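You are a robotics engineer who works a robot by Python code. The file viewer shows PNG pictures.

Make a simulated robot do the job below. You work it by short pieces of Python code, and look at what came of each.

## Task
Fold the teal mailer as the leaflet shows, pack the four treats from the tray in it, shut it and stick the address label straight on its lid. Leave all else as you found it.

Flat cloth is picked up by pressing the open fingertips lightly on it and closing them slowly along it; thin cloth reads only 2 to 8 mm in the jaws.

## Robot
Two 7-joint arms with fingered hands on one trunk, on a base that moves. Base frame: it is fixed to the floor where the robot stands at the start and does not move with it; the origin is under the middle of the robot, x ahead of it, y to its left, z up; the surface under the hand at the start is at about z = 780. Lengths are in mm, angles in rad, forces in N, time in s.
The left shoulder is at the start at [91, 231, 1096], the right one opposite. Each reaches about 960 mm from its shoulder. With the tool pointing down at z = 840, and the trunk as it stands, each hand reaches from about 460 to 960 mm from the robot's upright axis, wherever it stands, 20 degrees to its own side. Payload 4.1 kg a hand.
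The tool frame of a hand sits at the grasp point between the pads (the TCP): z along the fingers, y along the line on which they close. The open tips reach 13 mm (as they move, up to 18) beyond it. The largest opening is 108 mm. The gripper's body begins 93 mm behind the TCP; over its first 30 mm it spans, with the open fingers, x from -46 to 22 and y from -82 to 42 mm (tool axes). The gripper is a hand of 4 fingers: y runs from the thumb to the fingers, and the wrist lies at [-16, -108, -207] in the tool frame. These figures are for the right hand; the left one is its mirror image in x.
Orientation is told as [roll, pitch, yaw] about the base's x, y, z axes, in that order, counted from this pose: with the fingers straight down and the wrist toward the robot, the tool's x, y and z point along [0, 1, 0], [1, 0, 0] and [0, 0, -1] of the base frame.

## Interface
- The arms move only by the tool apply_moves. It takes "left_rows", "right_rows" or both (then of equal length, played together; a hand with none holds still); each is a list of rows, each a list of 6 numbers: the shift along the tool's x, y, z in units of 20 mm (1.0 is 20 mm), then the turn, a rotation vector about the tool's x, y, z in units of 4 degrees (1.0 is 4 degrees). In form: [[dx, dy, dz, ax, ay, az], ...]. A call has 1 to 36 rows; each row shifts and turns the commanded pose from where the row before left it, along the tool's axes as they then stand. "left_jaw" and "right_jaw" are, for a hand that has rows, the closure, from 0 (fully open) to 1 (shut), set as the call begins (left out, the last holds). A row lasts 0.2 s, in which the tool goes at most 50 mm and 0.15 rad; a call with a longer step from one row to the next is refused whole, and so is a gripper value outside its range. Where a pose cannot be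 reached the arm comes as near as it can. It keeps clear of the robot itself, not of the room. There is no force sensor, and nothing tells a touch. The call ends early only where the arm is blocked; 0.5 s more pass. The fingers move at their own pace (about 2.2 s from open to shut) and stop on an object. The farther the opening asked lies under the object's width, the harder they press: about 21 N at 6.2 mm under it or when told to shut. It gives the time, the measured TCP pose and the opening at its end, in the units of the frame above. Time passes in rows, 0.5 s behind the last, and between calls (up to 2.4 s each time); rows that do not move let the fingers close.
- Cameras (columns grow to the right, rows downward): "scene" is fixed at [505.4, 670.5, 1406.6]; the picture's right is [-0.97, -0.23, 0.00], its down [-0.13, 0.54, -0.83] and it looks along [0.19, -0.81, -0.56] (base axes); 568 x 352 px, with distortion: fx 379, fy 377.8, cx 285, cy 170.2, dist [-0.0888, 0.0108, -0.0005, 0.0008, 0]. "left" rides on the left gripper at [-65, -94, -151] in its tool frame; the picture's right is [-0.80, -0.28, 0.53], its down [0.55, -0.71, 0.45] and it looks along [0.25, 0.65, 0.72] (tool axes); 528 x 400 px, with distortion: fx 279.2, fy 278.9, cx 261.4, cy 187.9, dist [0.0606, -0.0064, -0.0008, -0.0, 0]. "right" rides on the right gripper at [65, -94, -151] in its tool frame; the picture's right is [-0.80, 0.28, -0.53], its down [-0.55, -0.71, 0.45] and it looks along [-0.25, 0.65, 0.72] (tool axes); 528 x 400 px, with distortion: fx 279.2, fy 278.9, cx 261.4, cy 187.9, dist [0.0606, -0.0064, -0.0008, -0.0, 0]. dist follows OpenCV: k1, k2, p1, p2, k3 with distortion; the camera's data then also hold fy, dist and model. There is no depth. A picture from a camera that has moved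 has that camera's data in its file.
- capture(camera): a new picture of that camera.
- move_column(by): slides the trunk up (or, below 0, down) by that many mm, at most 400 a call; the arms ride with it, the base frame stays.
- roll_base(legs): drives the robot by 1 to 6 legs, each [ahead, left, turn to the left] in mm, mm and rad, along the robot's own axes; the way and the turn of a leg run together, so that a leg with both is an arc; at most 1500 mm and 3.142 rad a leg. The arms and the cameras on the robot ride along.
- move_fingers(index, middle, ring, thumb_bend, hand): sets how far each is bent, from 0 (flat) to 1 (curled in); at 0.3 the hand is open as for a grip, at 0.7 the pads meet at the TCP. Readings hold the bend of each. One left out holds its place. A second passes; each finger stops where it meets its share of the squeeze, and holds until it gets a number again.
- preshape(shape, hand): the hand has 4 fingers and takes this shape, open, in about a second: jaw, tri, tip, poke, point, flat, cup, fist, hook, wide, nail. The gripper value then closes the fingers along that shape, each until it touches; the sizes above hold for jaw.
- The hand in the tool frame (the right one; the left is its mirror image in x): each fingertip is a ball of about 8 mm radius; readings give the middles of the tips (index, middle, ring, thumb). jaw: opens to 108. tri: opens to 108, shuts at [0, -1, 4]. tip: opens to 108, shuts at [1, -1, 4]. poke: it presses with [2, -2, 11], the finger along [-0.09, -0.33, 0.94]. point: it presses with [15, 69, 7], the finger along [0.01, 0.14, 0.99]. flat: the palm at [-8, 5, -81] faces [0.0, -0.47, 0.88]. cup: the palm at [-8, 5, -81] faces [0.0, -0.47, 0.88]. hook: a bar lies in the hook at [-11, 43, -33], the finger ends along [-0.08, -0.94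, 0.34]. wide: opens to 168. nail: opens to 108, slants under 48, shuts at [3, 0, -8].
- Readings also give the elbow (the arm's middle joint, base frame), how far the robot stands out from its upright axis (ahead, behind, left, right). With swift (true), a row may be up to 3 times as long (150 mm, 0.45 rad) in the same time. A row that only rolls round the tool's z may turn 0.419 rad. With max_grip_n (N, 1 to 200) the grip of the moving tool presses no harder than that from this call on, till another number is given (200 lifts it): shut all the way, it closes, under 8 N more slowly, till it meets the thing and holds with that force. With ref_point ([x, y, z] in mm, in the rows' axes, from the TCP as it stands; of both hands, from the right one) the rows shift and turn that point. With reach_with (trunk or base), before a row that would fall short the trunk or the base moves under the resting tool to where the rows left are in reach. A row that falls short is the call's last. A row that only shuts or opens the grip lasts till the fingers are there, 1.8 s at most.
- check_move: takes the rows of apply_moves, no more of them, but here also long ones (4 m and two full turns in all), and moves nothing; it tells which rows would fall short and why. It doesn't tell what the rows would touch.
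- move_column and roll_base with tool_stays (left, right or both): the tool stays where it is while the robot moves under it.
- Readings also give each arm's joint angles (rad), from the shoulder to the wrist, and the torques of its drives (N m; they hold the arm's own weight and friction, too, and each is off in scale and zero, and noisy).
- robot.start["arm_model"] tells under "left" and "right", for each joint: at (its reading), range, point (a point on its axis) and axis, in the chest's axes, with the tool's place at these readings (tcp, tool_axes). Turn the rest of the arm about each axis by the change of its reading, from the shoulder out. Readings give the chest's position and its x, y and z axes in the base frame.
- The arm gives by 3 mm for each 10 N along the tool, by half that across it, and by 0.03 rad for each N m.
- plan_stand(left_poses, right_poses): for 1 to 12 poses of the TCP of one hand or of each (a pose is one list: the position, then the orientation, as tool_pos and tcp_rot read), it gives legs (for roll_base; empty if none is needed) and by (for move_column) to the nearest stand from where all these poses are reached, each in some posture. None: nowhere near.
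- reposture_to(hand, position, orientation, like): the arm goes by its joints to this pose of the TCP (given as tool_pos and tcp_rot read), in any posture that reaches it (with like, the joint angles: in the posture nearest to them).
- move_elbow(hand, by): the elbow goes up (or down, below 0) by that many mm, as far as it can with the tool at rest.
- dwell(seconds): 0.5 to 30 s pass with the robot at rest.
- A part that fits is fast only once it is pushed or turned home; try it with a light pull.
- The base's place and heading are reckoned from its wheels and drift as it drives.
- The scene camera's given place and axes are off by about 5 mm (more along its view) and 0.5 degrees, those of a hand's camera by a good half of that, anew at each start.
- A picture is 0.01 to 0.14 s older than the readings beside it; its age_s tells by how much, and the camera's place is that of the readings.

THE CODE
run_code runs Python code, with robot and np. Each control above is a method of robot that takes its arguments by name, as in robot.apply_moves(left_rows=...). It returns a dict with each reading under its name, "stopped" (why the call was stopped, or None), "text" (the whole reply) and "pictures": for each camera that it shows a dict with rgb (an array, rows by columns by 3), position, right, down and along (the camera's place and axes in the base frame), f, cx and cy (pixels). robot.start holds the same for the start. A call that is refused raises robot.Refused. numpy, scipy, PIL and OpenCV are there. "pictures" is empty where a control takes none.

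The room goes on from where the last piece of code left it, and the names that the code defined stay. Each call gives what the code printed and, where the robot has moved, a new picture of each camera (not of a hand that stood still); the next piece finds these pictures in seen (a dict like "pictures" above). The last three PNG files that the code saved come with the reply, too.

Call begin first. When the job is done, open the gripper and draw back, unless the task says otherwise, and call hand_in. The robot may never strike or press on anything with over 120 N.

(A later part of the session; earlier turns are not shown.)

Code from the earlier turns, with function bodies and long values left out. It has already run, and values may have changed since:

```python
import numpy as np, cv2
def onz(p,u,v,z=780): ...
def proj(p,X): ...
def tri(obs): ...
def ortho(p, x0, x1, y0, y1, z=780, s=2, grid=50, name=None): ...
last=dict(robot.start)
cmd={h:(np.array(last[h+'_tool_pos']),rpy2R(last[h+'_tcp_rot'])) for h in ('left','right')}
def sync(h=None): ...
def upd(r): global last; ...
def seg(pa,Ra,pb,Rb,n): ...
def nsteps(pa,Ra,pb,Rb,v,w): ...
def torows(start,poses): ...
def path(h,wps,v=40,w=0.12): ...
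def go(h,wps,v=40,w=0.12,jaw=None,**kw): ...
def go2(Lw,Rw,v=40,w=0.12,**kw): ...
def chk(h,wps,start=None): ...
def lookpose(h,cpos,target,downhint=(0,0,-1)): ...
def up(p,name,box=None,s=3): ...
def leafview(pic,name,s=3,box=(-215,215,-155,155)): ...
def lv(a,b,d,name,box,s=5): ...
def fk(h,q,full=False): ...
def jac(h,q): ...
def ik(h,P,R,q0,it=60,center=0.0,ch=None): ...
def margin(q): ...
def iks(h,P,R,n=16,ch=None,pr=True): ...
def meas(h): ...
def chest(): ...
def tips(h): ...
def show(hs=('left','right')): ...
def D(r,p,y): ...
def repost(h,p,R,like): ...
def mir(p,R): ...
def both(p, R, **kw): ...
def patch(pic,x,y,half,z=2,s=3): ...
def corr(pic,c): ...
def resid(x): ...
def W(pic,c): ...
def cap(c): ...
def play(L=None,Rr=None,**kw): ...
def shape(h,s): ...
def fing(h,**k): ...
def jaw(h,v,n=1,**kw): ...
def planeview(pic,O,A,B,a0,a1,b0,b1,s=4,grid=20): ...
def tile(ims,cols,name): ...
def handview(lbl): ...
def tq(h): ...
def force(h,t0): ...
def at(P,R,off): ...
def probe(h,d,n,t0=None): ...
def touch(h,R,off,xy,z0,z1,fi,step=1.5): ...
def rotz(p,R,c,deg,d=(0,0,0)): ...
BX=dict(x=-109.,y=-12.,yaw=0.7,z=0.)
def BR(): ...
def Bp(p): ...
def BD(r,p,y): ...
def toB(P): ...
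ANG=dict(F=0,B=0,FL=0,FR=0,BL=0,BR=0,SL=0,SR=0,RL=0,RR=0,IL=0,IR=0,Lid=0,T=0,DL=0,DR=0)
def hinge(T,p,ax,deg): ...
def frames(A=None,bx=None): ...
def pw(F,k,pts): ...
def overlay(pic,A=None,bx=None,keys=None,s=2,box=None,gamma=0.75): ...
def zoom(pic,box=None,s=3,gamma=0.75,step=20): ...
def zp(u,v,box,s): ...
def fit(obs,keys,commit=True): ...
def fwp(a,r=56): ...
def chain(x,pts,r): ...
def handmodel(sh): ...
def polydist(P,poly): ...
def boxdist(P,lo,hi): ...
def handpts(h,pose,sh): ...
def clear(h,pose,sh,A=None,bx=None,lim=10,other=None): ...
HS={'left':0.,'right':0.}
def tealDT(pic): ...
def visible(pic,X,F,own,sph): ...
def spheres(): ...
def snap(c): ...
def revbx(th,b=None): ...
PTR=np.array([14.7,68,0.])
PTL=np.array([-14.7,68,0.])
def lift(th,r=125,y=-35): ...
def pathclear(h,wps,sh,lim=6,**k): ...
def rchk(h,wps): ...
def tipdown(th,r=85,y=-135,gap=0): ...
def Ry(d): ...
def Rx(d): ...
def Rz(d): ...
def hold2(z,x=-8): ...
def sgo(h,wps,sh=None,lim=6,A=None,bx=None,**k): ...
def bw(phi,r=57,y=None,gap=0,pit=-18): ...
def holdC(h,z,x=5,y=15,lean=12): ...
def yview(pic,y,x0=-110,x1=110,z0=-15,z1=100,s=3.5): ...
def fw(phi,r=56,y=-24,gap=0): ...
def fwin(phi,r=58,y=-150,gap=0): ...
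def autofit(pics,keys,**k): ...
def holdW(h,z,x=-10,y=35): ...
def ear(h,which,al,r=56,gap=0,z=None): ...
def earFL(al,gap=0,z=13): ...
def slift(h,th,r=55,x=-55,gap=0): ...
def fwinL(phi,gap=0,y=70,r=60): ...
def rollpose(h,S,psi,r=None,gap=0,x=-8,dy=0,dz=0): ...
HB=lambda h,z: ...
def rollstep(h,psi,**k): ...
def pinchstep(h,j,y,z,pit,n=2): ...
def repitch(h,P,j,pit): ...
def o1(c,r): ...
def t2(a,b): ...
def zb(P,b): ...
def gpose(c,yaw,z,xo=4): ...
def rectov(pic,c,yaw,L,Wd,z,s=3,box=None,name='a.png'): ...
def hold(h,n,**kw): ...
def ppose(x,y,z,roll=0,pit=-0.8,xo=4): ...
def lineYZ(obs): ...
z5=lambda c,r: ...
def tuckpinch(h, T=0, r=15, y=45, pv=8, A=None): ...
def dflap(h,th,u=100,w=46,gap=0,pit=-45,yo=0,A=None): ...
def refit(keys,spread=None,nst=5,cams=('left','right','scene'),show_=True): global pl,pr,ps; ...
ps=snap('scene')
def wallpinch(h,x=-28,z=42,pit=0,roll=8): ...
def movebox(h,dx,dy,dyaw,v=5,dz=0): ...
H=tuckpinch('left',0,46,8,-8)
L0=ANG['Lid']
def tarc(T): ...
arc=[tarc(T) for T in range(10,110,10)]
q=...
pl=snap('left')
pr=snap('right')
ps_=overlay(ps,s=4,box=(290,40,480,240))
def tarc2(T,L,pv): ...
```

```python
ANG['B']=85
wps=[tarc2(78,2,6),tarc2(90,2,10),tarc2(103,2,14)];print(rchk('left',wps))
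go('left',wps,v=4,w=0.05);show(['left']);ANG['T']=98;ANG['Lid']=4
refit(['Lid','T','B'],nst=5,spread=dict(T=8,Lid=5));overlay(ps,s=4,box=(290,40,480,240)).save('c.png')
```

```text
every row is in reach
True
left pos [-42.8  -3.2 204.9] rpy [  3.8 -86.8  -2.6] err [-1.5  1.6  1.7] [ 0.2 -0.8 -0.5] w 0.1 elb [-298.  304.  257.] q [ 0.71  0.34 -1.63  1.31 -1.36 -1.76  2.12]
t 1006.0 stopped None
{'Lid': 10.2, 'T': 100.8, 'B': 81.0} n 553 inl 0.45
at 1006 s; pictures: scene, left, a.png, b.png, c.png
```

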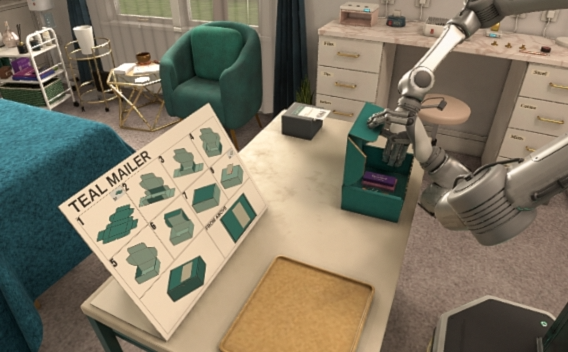

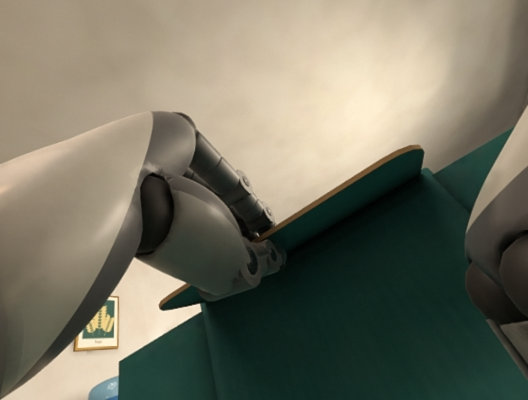

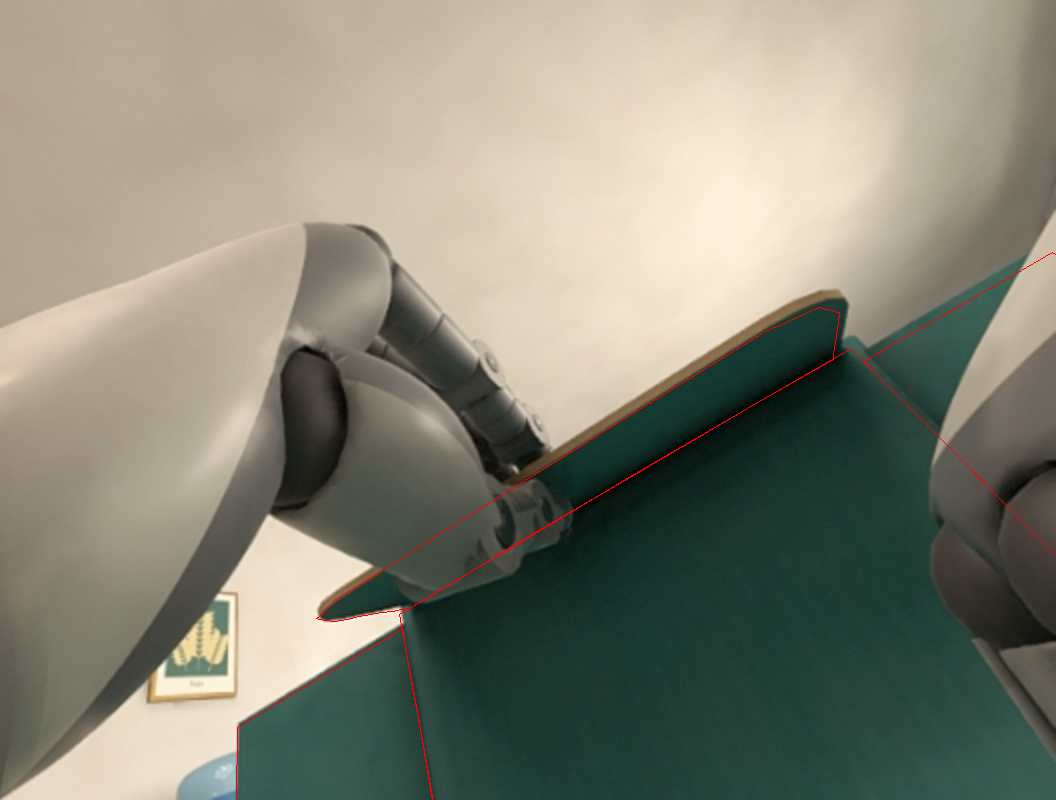

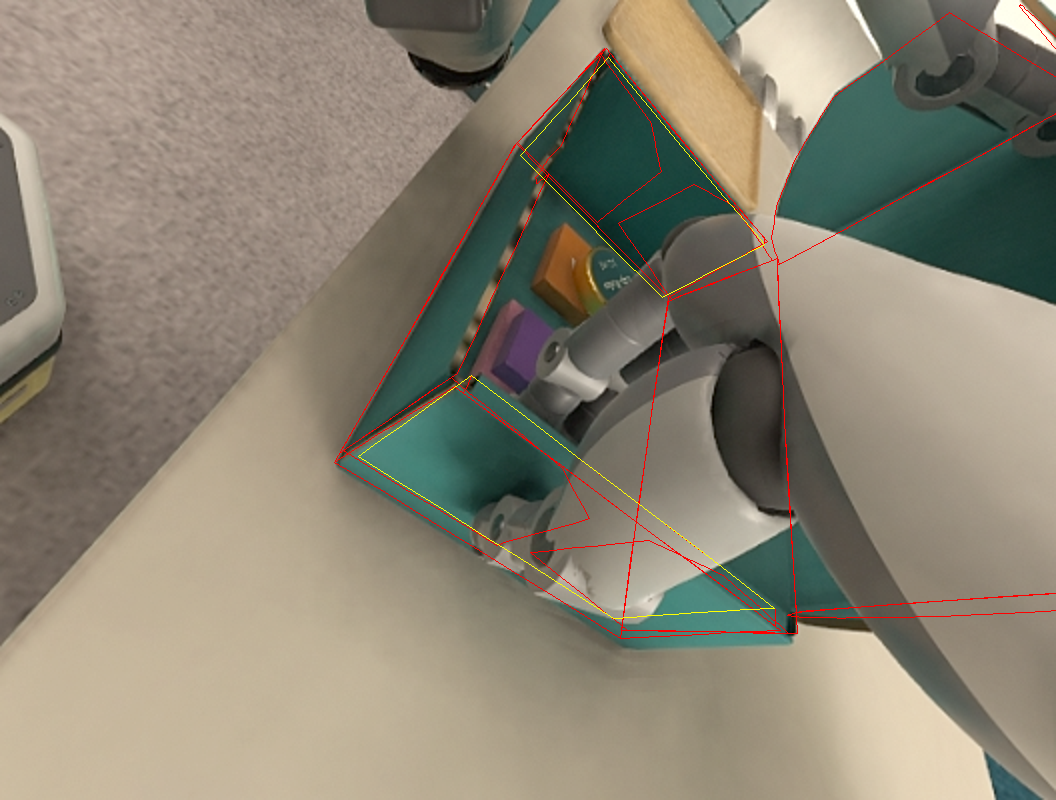

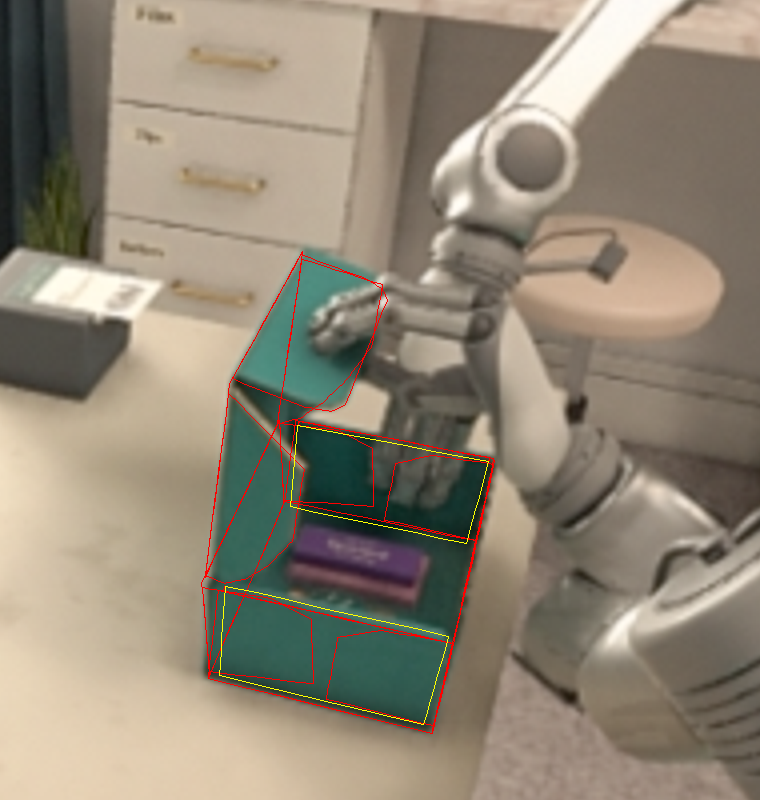

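```python
ANG['B']=85
go('left',[tarc2(88,2,10),tarc2(76,2,7),tarc2(66,2,5)],v=4,w=0.05);ANG['T']=63;ANG['Lid']=3
hold('left',3,left_jaw=0.62);upd(robot.dwell(seconds=0.8));HS['left']=0.62
p,R=cmd['left'];sgo('left',[(p+R@[0,0,-55],R)],v=12)
p,R=cmd['left'];sgo('left',[(p+[-10,90,20],D(0,-45,-25))],v=25)
refit(['x','y','yaw','Lid','T','B'],nst=5,spread=dict(T=6,Lid=4,B=3));overlay(ps,s=4,box=(290,40,480,240)).save('c.png');show()
```

```text
left steps 5 []
every row is in reach
left steps 8 []
every row is in reach
{'x': -79.5, 'y': -16.8, 'yaw': 0.8, 'Lid': -3.4, 'T': 72.4, 'B': 88.6} n 603 inl 0.58
left pos [-93.1  85.6 279.4] rpy [  0.3 -45.4 -25.6] err [ 0.6  1.7 -1.2] [-0.  -0.5 -0.4] w 40.2 elb [-332.  524.  400.] q [ 0.75  1.04 -1.51  2.27 -0.77 -1.06  1.83]
right pos [-101.5 -121.5   39.5] rpy [-7.8 -0.  89.7] err [ 2.9  1.  -2.5] [ 0.   0.2 -0.3] w 4.0 elb [-257. -469.  433.] q [ 1.03  0.88 -1.7   1.53 -1.11  0.36  1.87]
t 1015.7 stopped None
at 1016 s; pictures: scene, left, a.png, b.png, c.png
```

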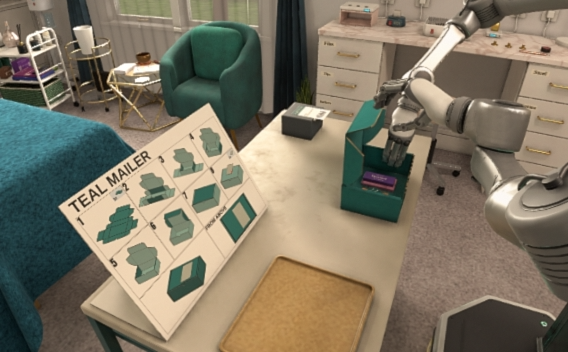

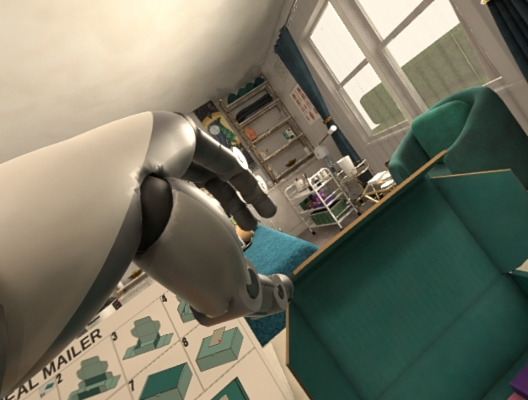

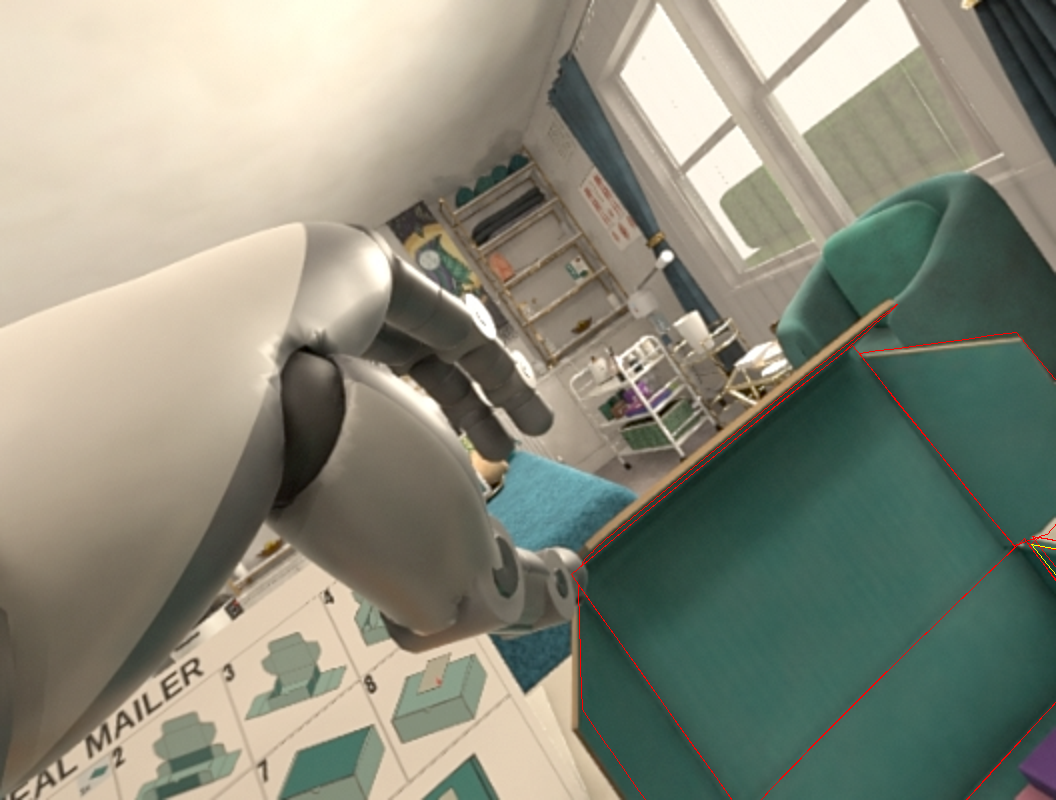

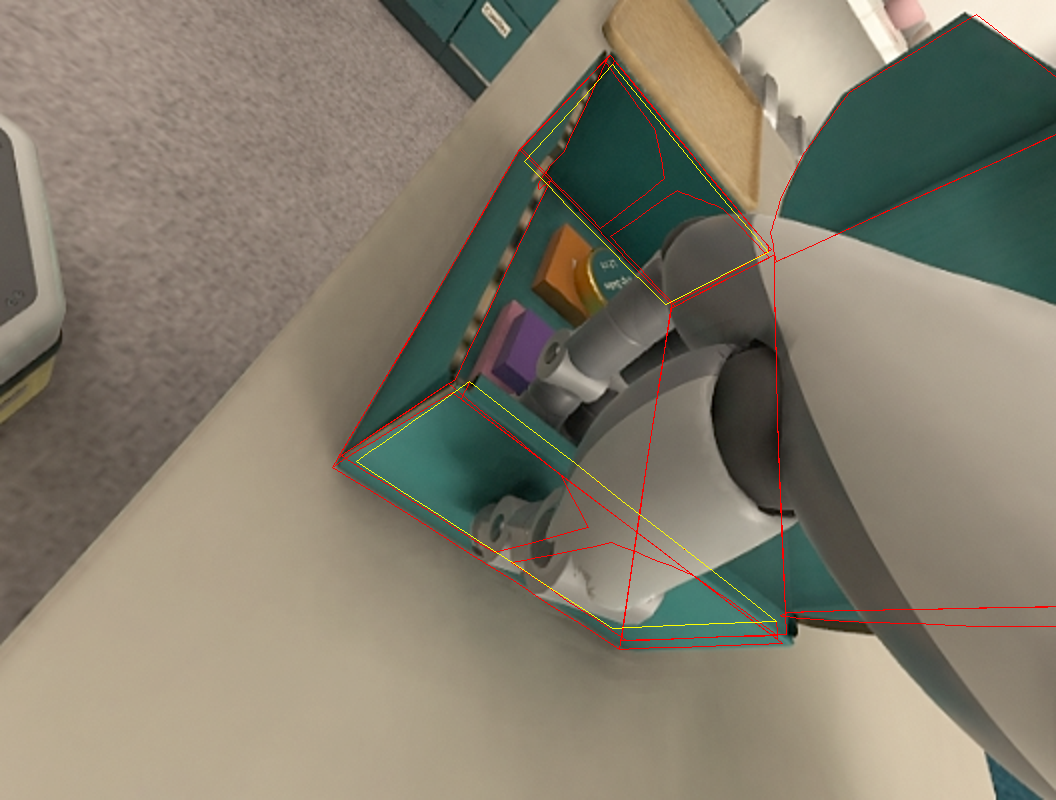

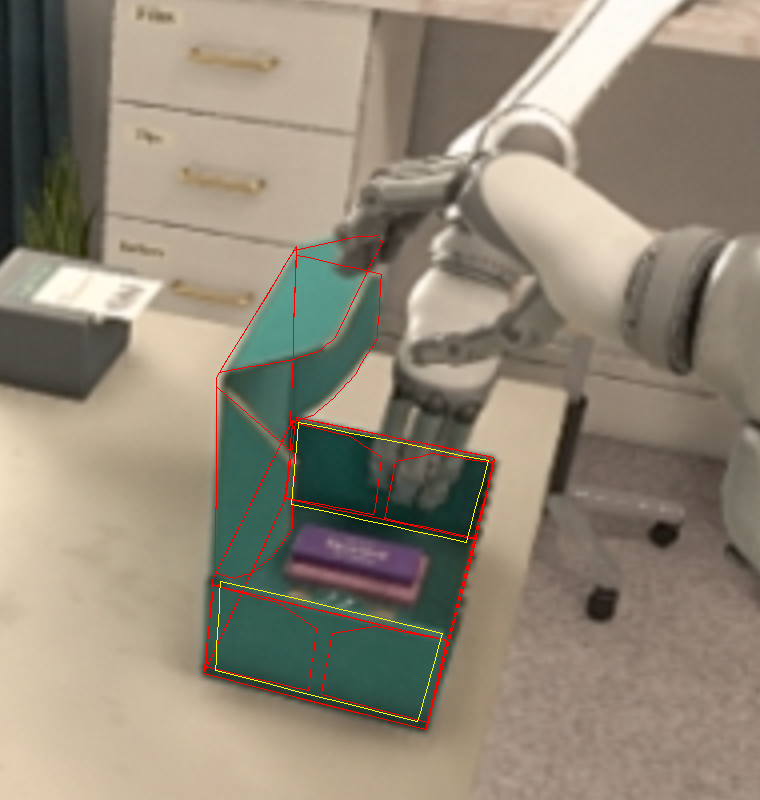

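```python
hold('right',3,right_jaw=0.62);upd(robot.dwell(seconds=0.8));HS['right']=0.62
W0=wallpinch('right',z=112)
sgo('right',[W0,(W0[0]+[-5,-70,25],BD(-4,-20,90))],v=18)
Rs=dflap('right',60,u=98,w=48,gap=12);Rst=(Rs[0]+[-10,-70,10],Rs[1])
sgo('right',[Rst],v=25);shape('right','point');HS['right']='point'
Ls=dflap('left',60,u=98,w=48,gap=12);Lst=(Ls[0]+[-10,70,10],Ls[1])
wps=[(np.array([-100,230,250.]),D(0,-45,-55)),Lst]
print(chk('left',path('left',wps+[Ls,dflap('left',98),dflap('left',98,A={'Lid':52})],v=40,w=0.14)));pathclear('left',wps,0.62,lim=15)
```

```text
right steps 13 []
every row is in reach
right steps 11 []
every row is in reach
every row is in reach
left fingertips at the last pose, as now bent (base frame): [[446.0, -66.0, 848.0], [463.0, -69.0, 848.0], [481.0, -69.0, 852.0], [463.0, -27.0, 809.0]]
left steps 25 []
at 1025 s; pictures: scene, right
```

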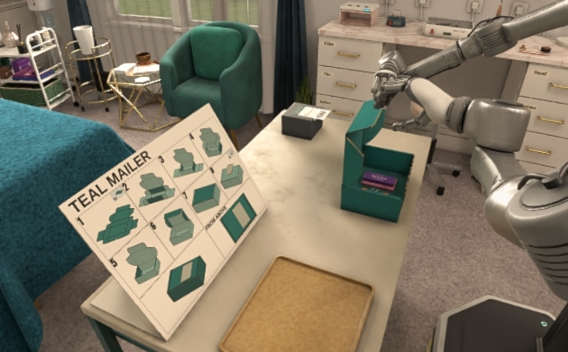

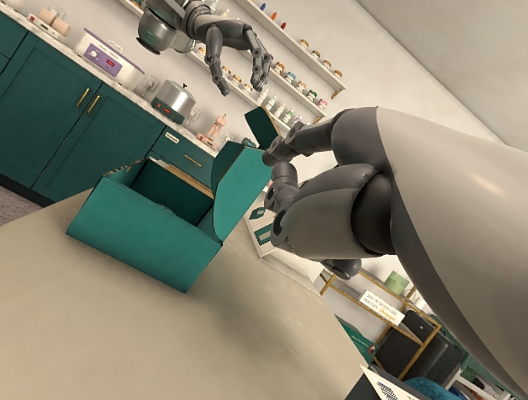

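```python
sgo('left',wps,v=35,w=0.12);shape('left','point');HS['left']='point';upd(robot.dwell(seconds=0.6))
refit(['x','y','yaw','Lid','T','B','DL','DR'],nst=3,spread=dict(T=4,Lid=3,B=2,DL=3,DR=3,x=3,y=3,yaw=1.5));show()
```

```text
left steps 25 []
every row is in reach
{'x': -77.8, 'y': -5.7, 'yaw': 0.3, 'Lid': 9.2, 'T': 64.5, 'B': 81.0, 'DL': 66.8, 'DR': 62.2} n 1099 inl 0.45
left pos [-24.6 248.9 132.1] rpy [  0.3 -44.8 -89.6] err [ 2.   1.6 -3.5] [ 0.2 -0.2 -0.1] w 103.6 elb [-334.  442.  296.] q [ 0.55  0.68 -0.59  0.75 -0.73  1.54  1.14]
right pos [ -19.3 -279.9  133.7] rpy [ -0.1 -44.8  90.4] err [ 2.1 -0.8 -1.9] [-0.2 -0.1 -0.4] w 103.3 elb [-308. -472.  348.] q [ 0.72  0.8  -1.18  0.7  -0.22  1.52  0.95]
t 1029.9 stopped None
at 1030 s; pictures: scene, right, left, a.png, b.png
```

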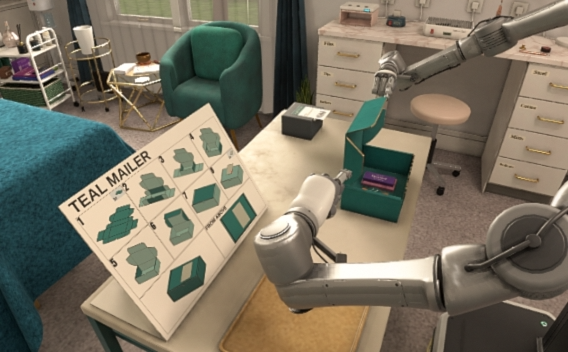

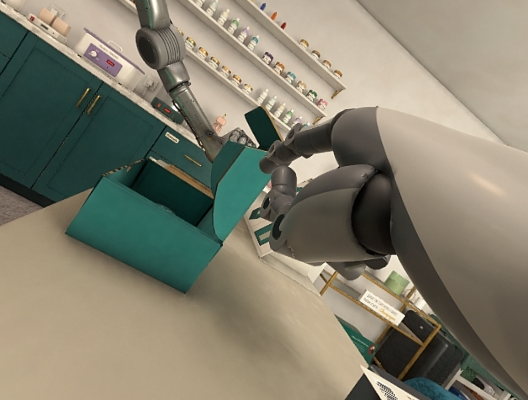

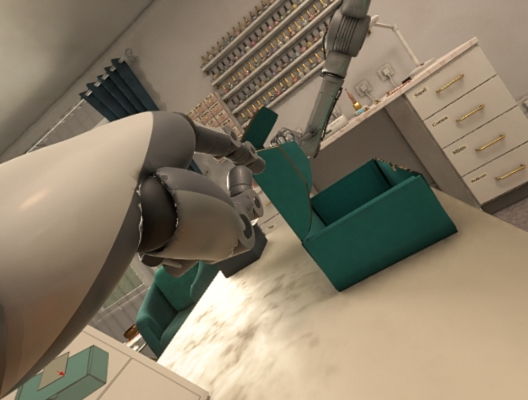

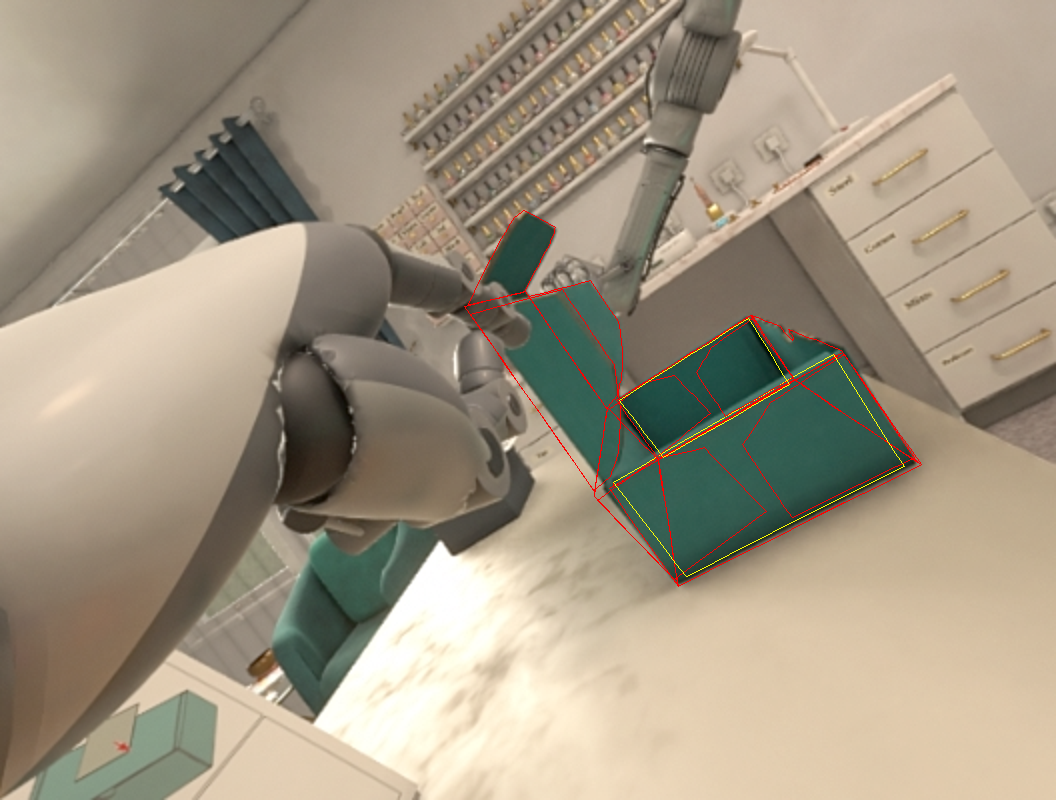

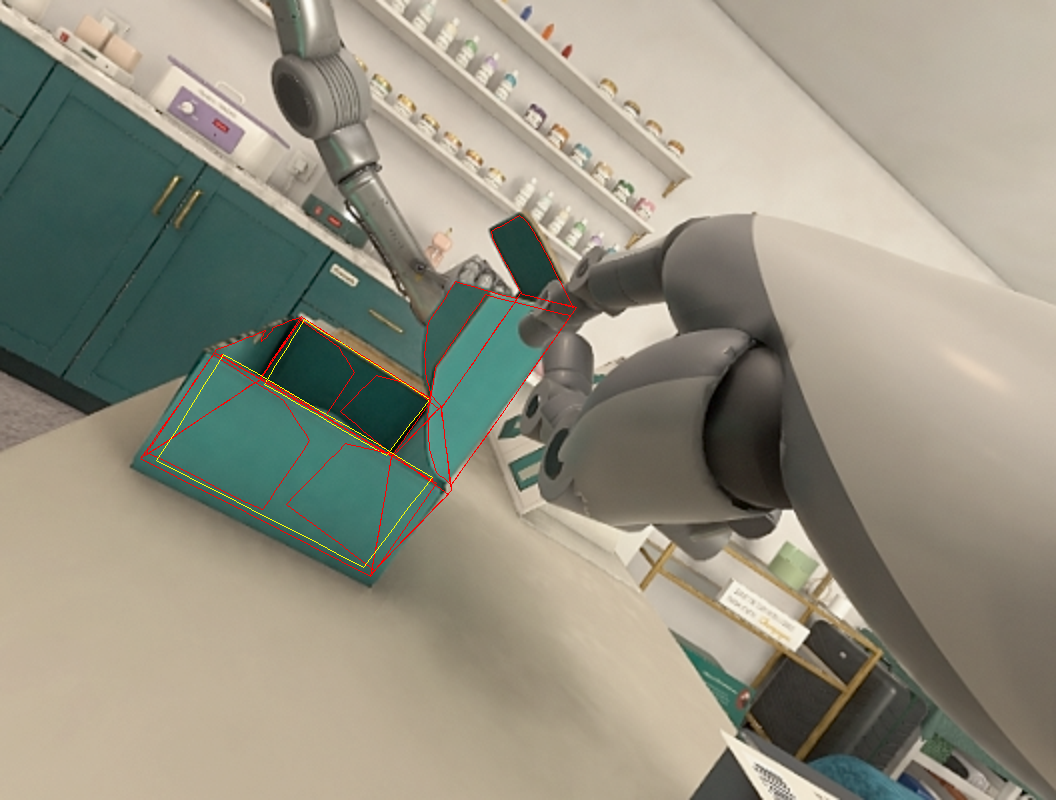

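```python
c=[onz(pl,915/2-.25,462/2-.25,0.3),onz(pl,677/2-.25,582/2-.25,0.3),onz(pr,131/2-.25,467/2-.25,0.3),onz(pr,372/2-.25,587/2-.25,0.3)]
print(np.round(c,1));c=np.array(c)
m=c.mean(0);lv=(c[0]+c[1]-c[2]-c[3])/2;fv=(c[1]-c[0]+c[3]-c[2])/2
print(m,np.degrees(np.arctan2(-lv[0],lv[1])),np.degrees(np.arctan2(fv[1],fv[0])),np.linalg.norm(lv),np.linalg.norm(fv))
BX.update(x=m[0],y=m[1],yaw=np.degrees(np.arctan2(-lv[0],lv[1])));ANG.update(B=86,Lid=1,T=66,DL=61,DR=61)
autofit([pl,pr,ps],['Lid','T','B','DL','DR'],nst=3,spread=dict(T=3,Lid=2,B=1.5,DL=2,DR=2)); overlay(pl).save('a.png'); overlay(pr).save('b.png')
```

```text
[[-149.8   99.6    0.3]
 [  -5.9  100.3    0.3]
 [-148.2 -128.3    0.3]
 [  -2.6 -125.5    0.3]]
[-76.61390579 -13.47000362   0.3       ] 0.6220080500165042 0.6937491251352332 226.85229971813808 144.7577630695078
{'Lid': 9.0, 'T': 65.4, 'B': 81.4, 'DL': 64.4, 'DR': 65.2} n 1103 inl 0.43
at 1030 s; pictures: a.png, b.png
```

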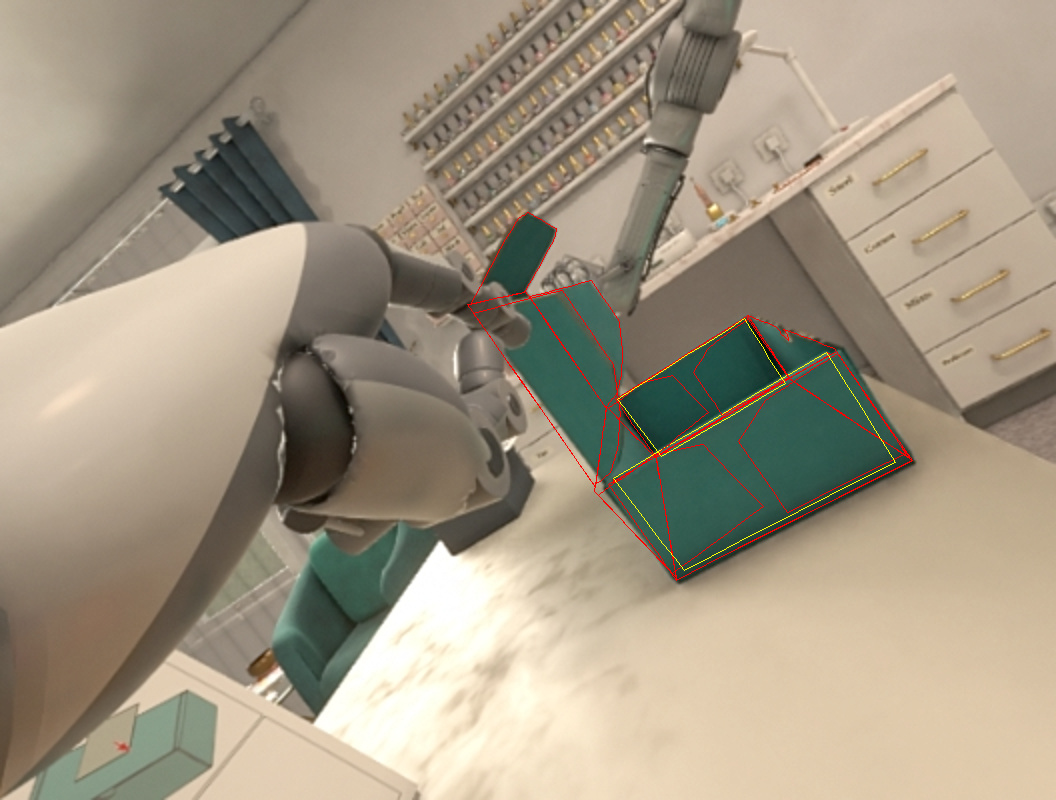

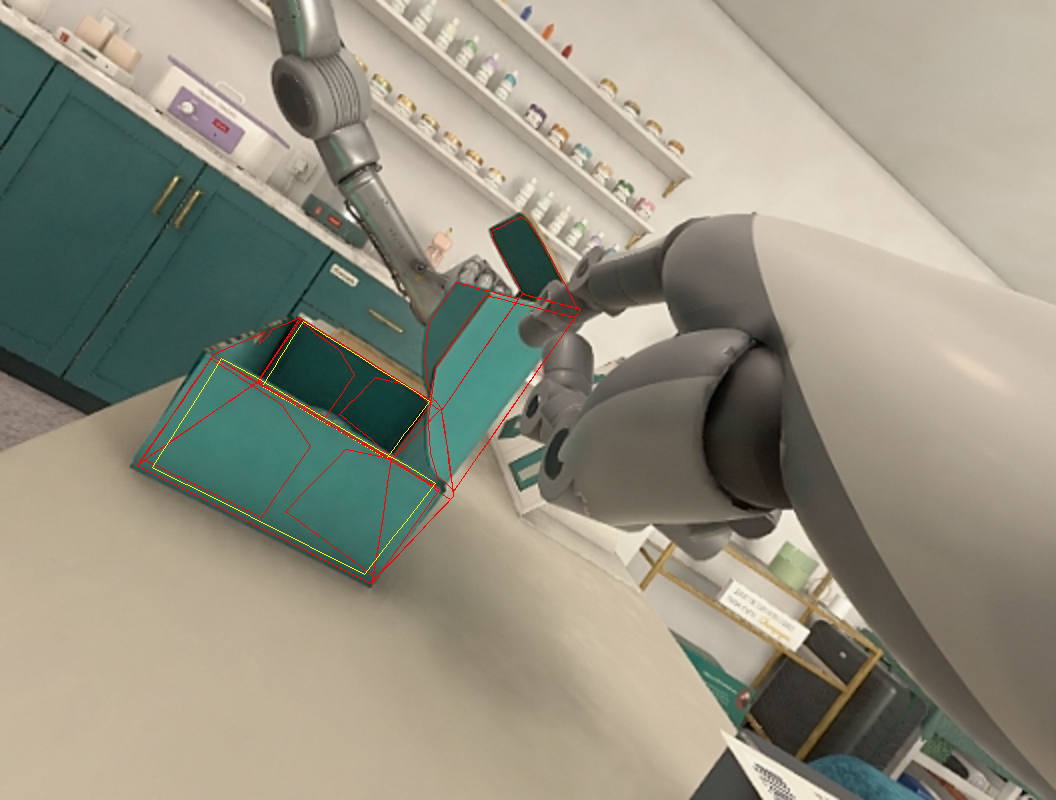

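```python
ANG.update(B=87.5,Lid=-1,T=67,DL=61,DR=61)
def both(th,L=None,gap=0,u=98,w=48,B=None):
    A={} if L is None else {'Lid':L}
    if B: A['B']=B
    return dflap('left',th,u=u,w=w,gap=gap,A=A),dflap('right',th,u=u,w=w,gap=gap,A=A)
def goboth(seq,v=4): 
    go2([s[0] for s in seq],[s[1] for s in seq],v=v)
goboth([both(61,gap=10)],v=12)
goboth([both(61,w=49),both(72,w=49),both(84,w=48),both(96,w=48)],v=4);ANG.update(DL=97,DR=97)
refit(['Lid','T','DL','DR'],nst=3);overlay(ps,s=4,box=(290,40,480,240)).save('c.png');print(toB(tips('left')[0]).round(1),toB(tips('right')[0]).round(1))
```

```text
{'Lid': 1.9, 'T': 66.8, 'DL': 91.7, 'DR': 92.3} n 1072 inl 0.35
[ 32.  109.7 173.2] [  34.8 -108.   170.9]
at 1035 s; pictures: scene, right, left, a.png, b.png, c.png
```

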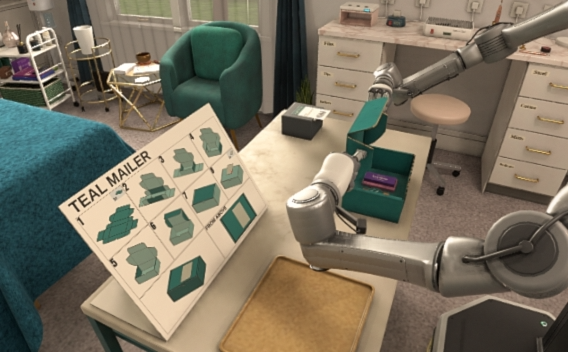

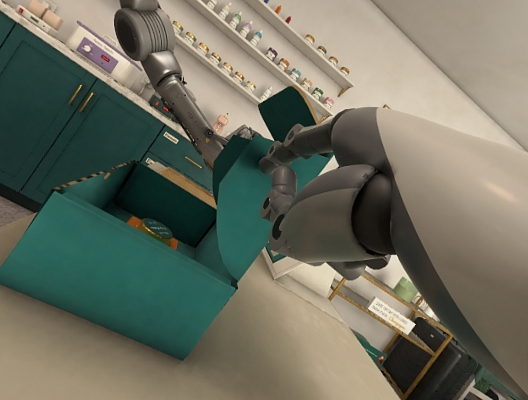

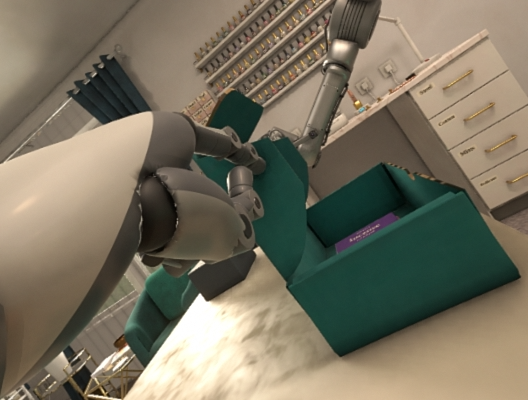

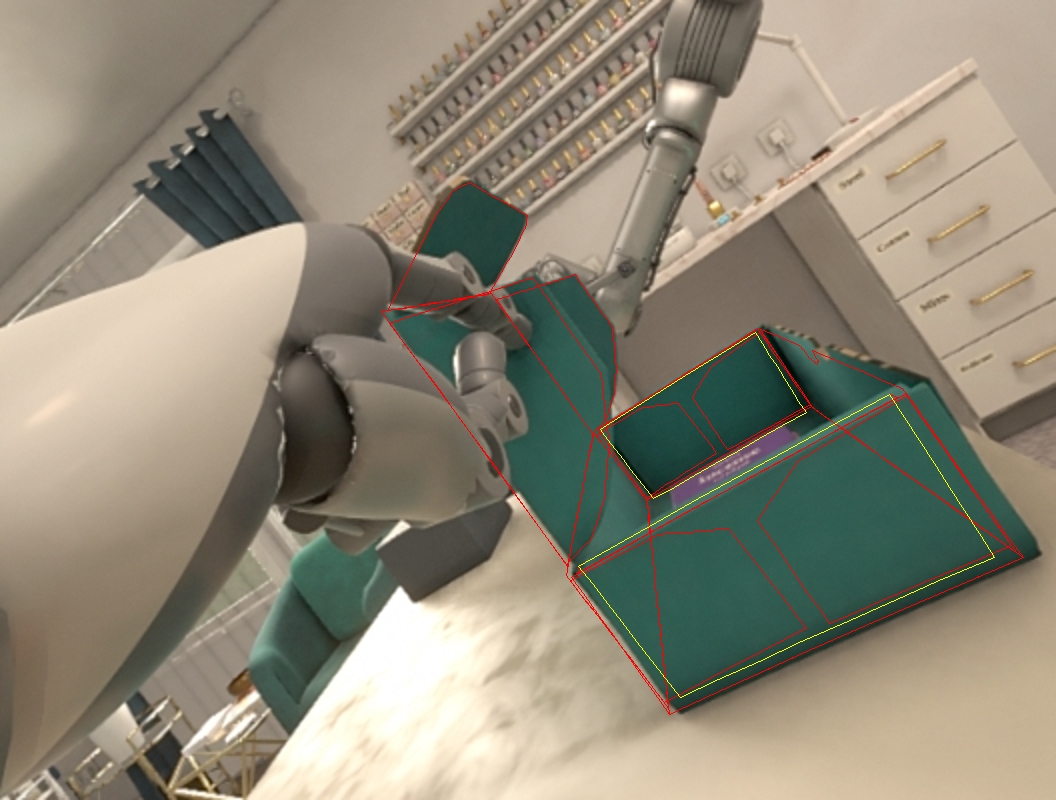

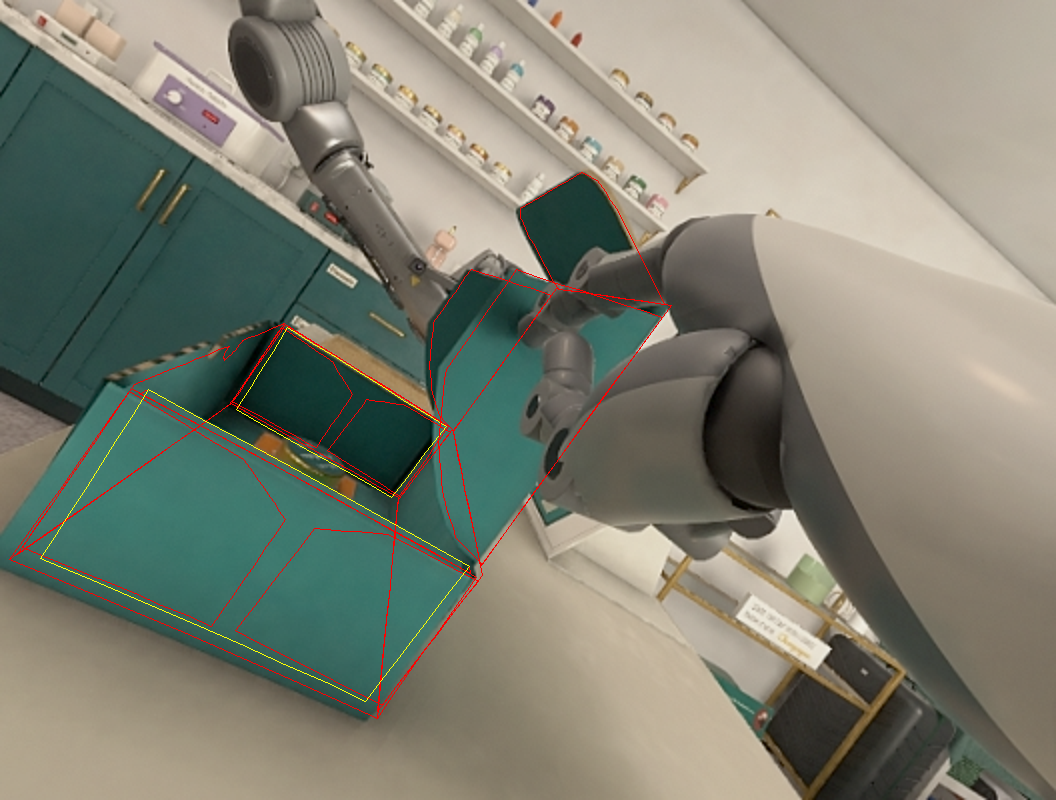

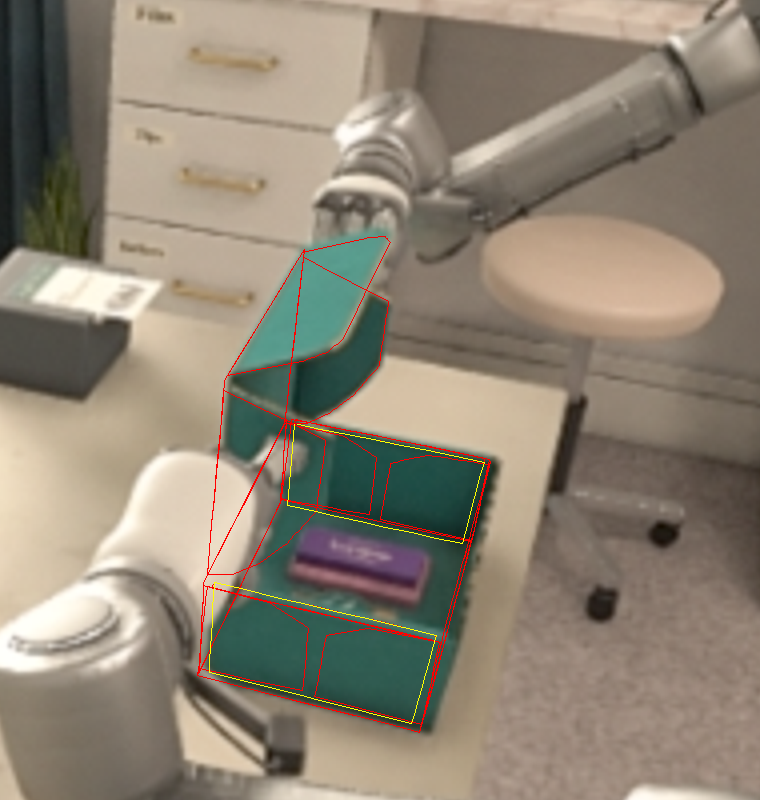

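```python
BX['x']=-83.5;ANG.update(B=87.5,Lid=-2)
P0={h:cmd[h] for h in ('left','right')}
T0={h:toB(P0[h][0]+P0[h][1]@(PTL if h=='left' else PTR)) for h in P0};print(T0)
def lidarc(da,back=0,dy=0):
    out=[]
    for h in ('left','right'):
        t=T0[h];s=1 if h=='left' else -1;v=t-[74.5,0,73]
        n=Ry(-da)@v+[74.5+back,-s*dy,73]
        out.append(at(Bp(n),P0[h][1],PTL if h=='left' else PTR))
    return out
print(toB(lidarc(30)[0][0]+P0['left'][1]@PTL))
goboth([lidarc(d,back=d*0.12,dy=min(1.5,d*0.15)) for d in (6,12,18,24,31)],v=3);ANG.update(Lid=26,B=89,DL=98,DR=98)
refit(['x','Lid','T'],nst=3);overlay(ps,s=4,box=(290,40,480,240)).save('c.png');print(toB(tips('left')[0]).round(1),toB(tips('right')[0]).round(1))
```

```text
{'left': array([ 38.84805154, 106.85583719, 174.22405778]), 'right': array([  38.84805154, -107.00534635,  174.22405778])}
[ -6.98752195 106.85583719 142.83663128]
{'x': -82.6, 'Lid': 18.0, 'T': 165.2} n 694 inl 0.3
FIT REJECTED
[ -3.8 108.8 139.3] [  -2.1 -106.2  138.8]
at 1039 s; pictures: scene, right, left, a.png, b.png, c.png
```

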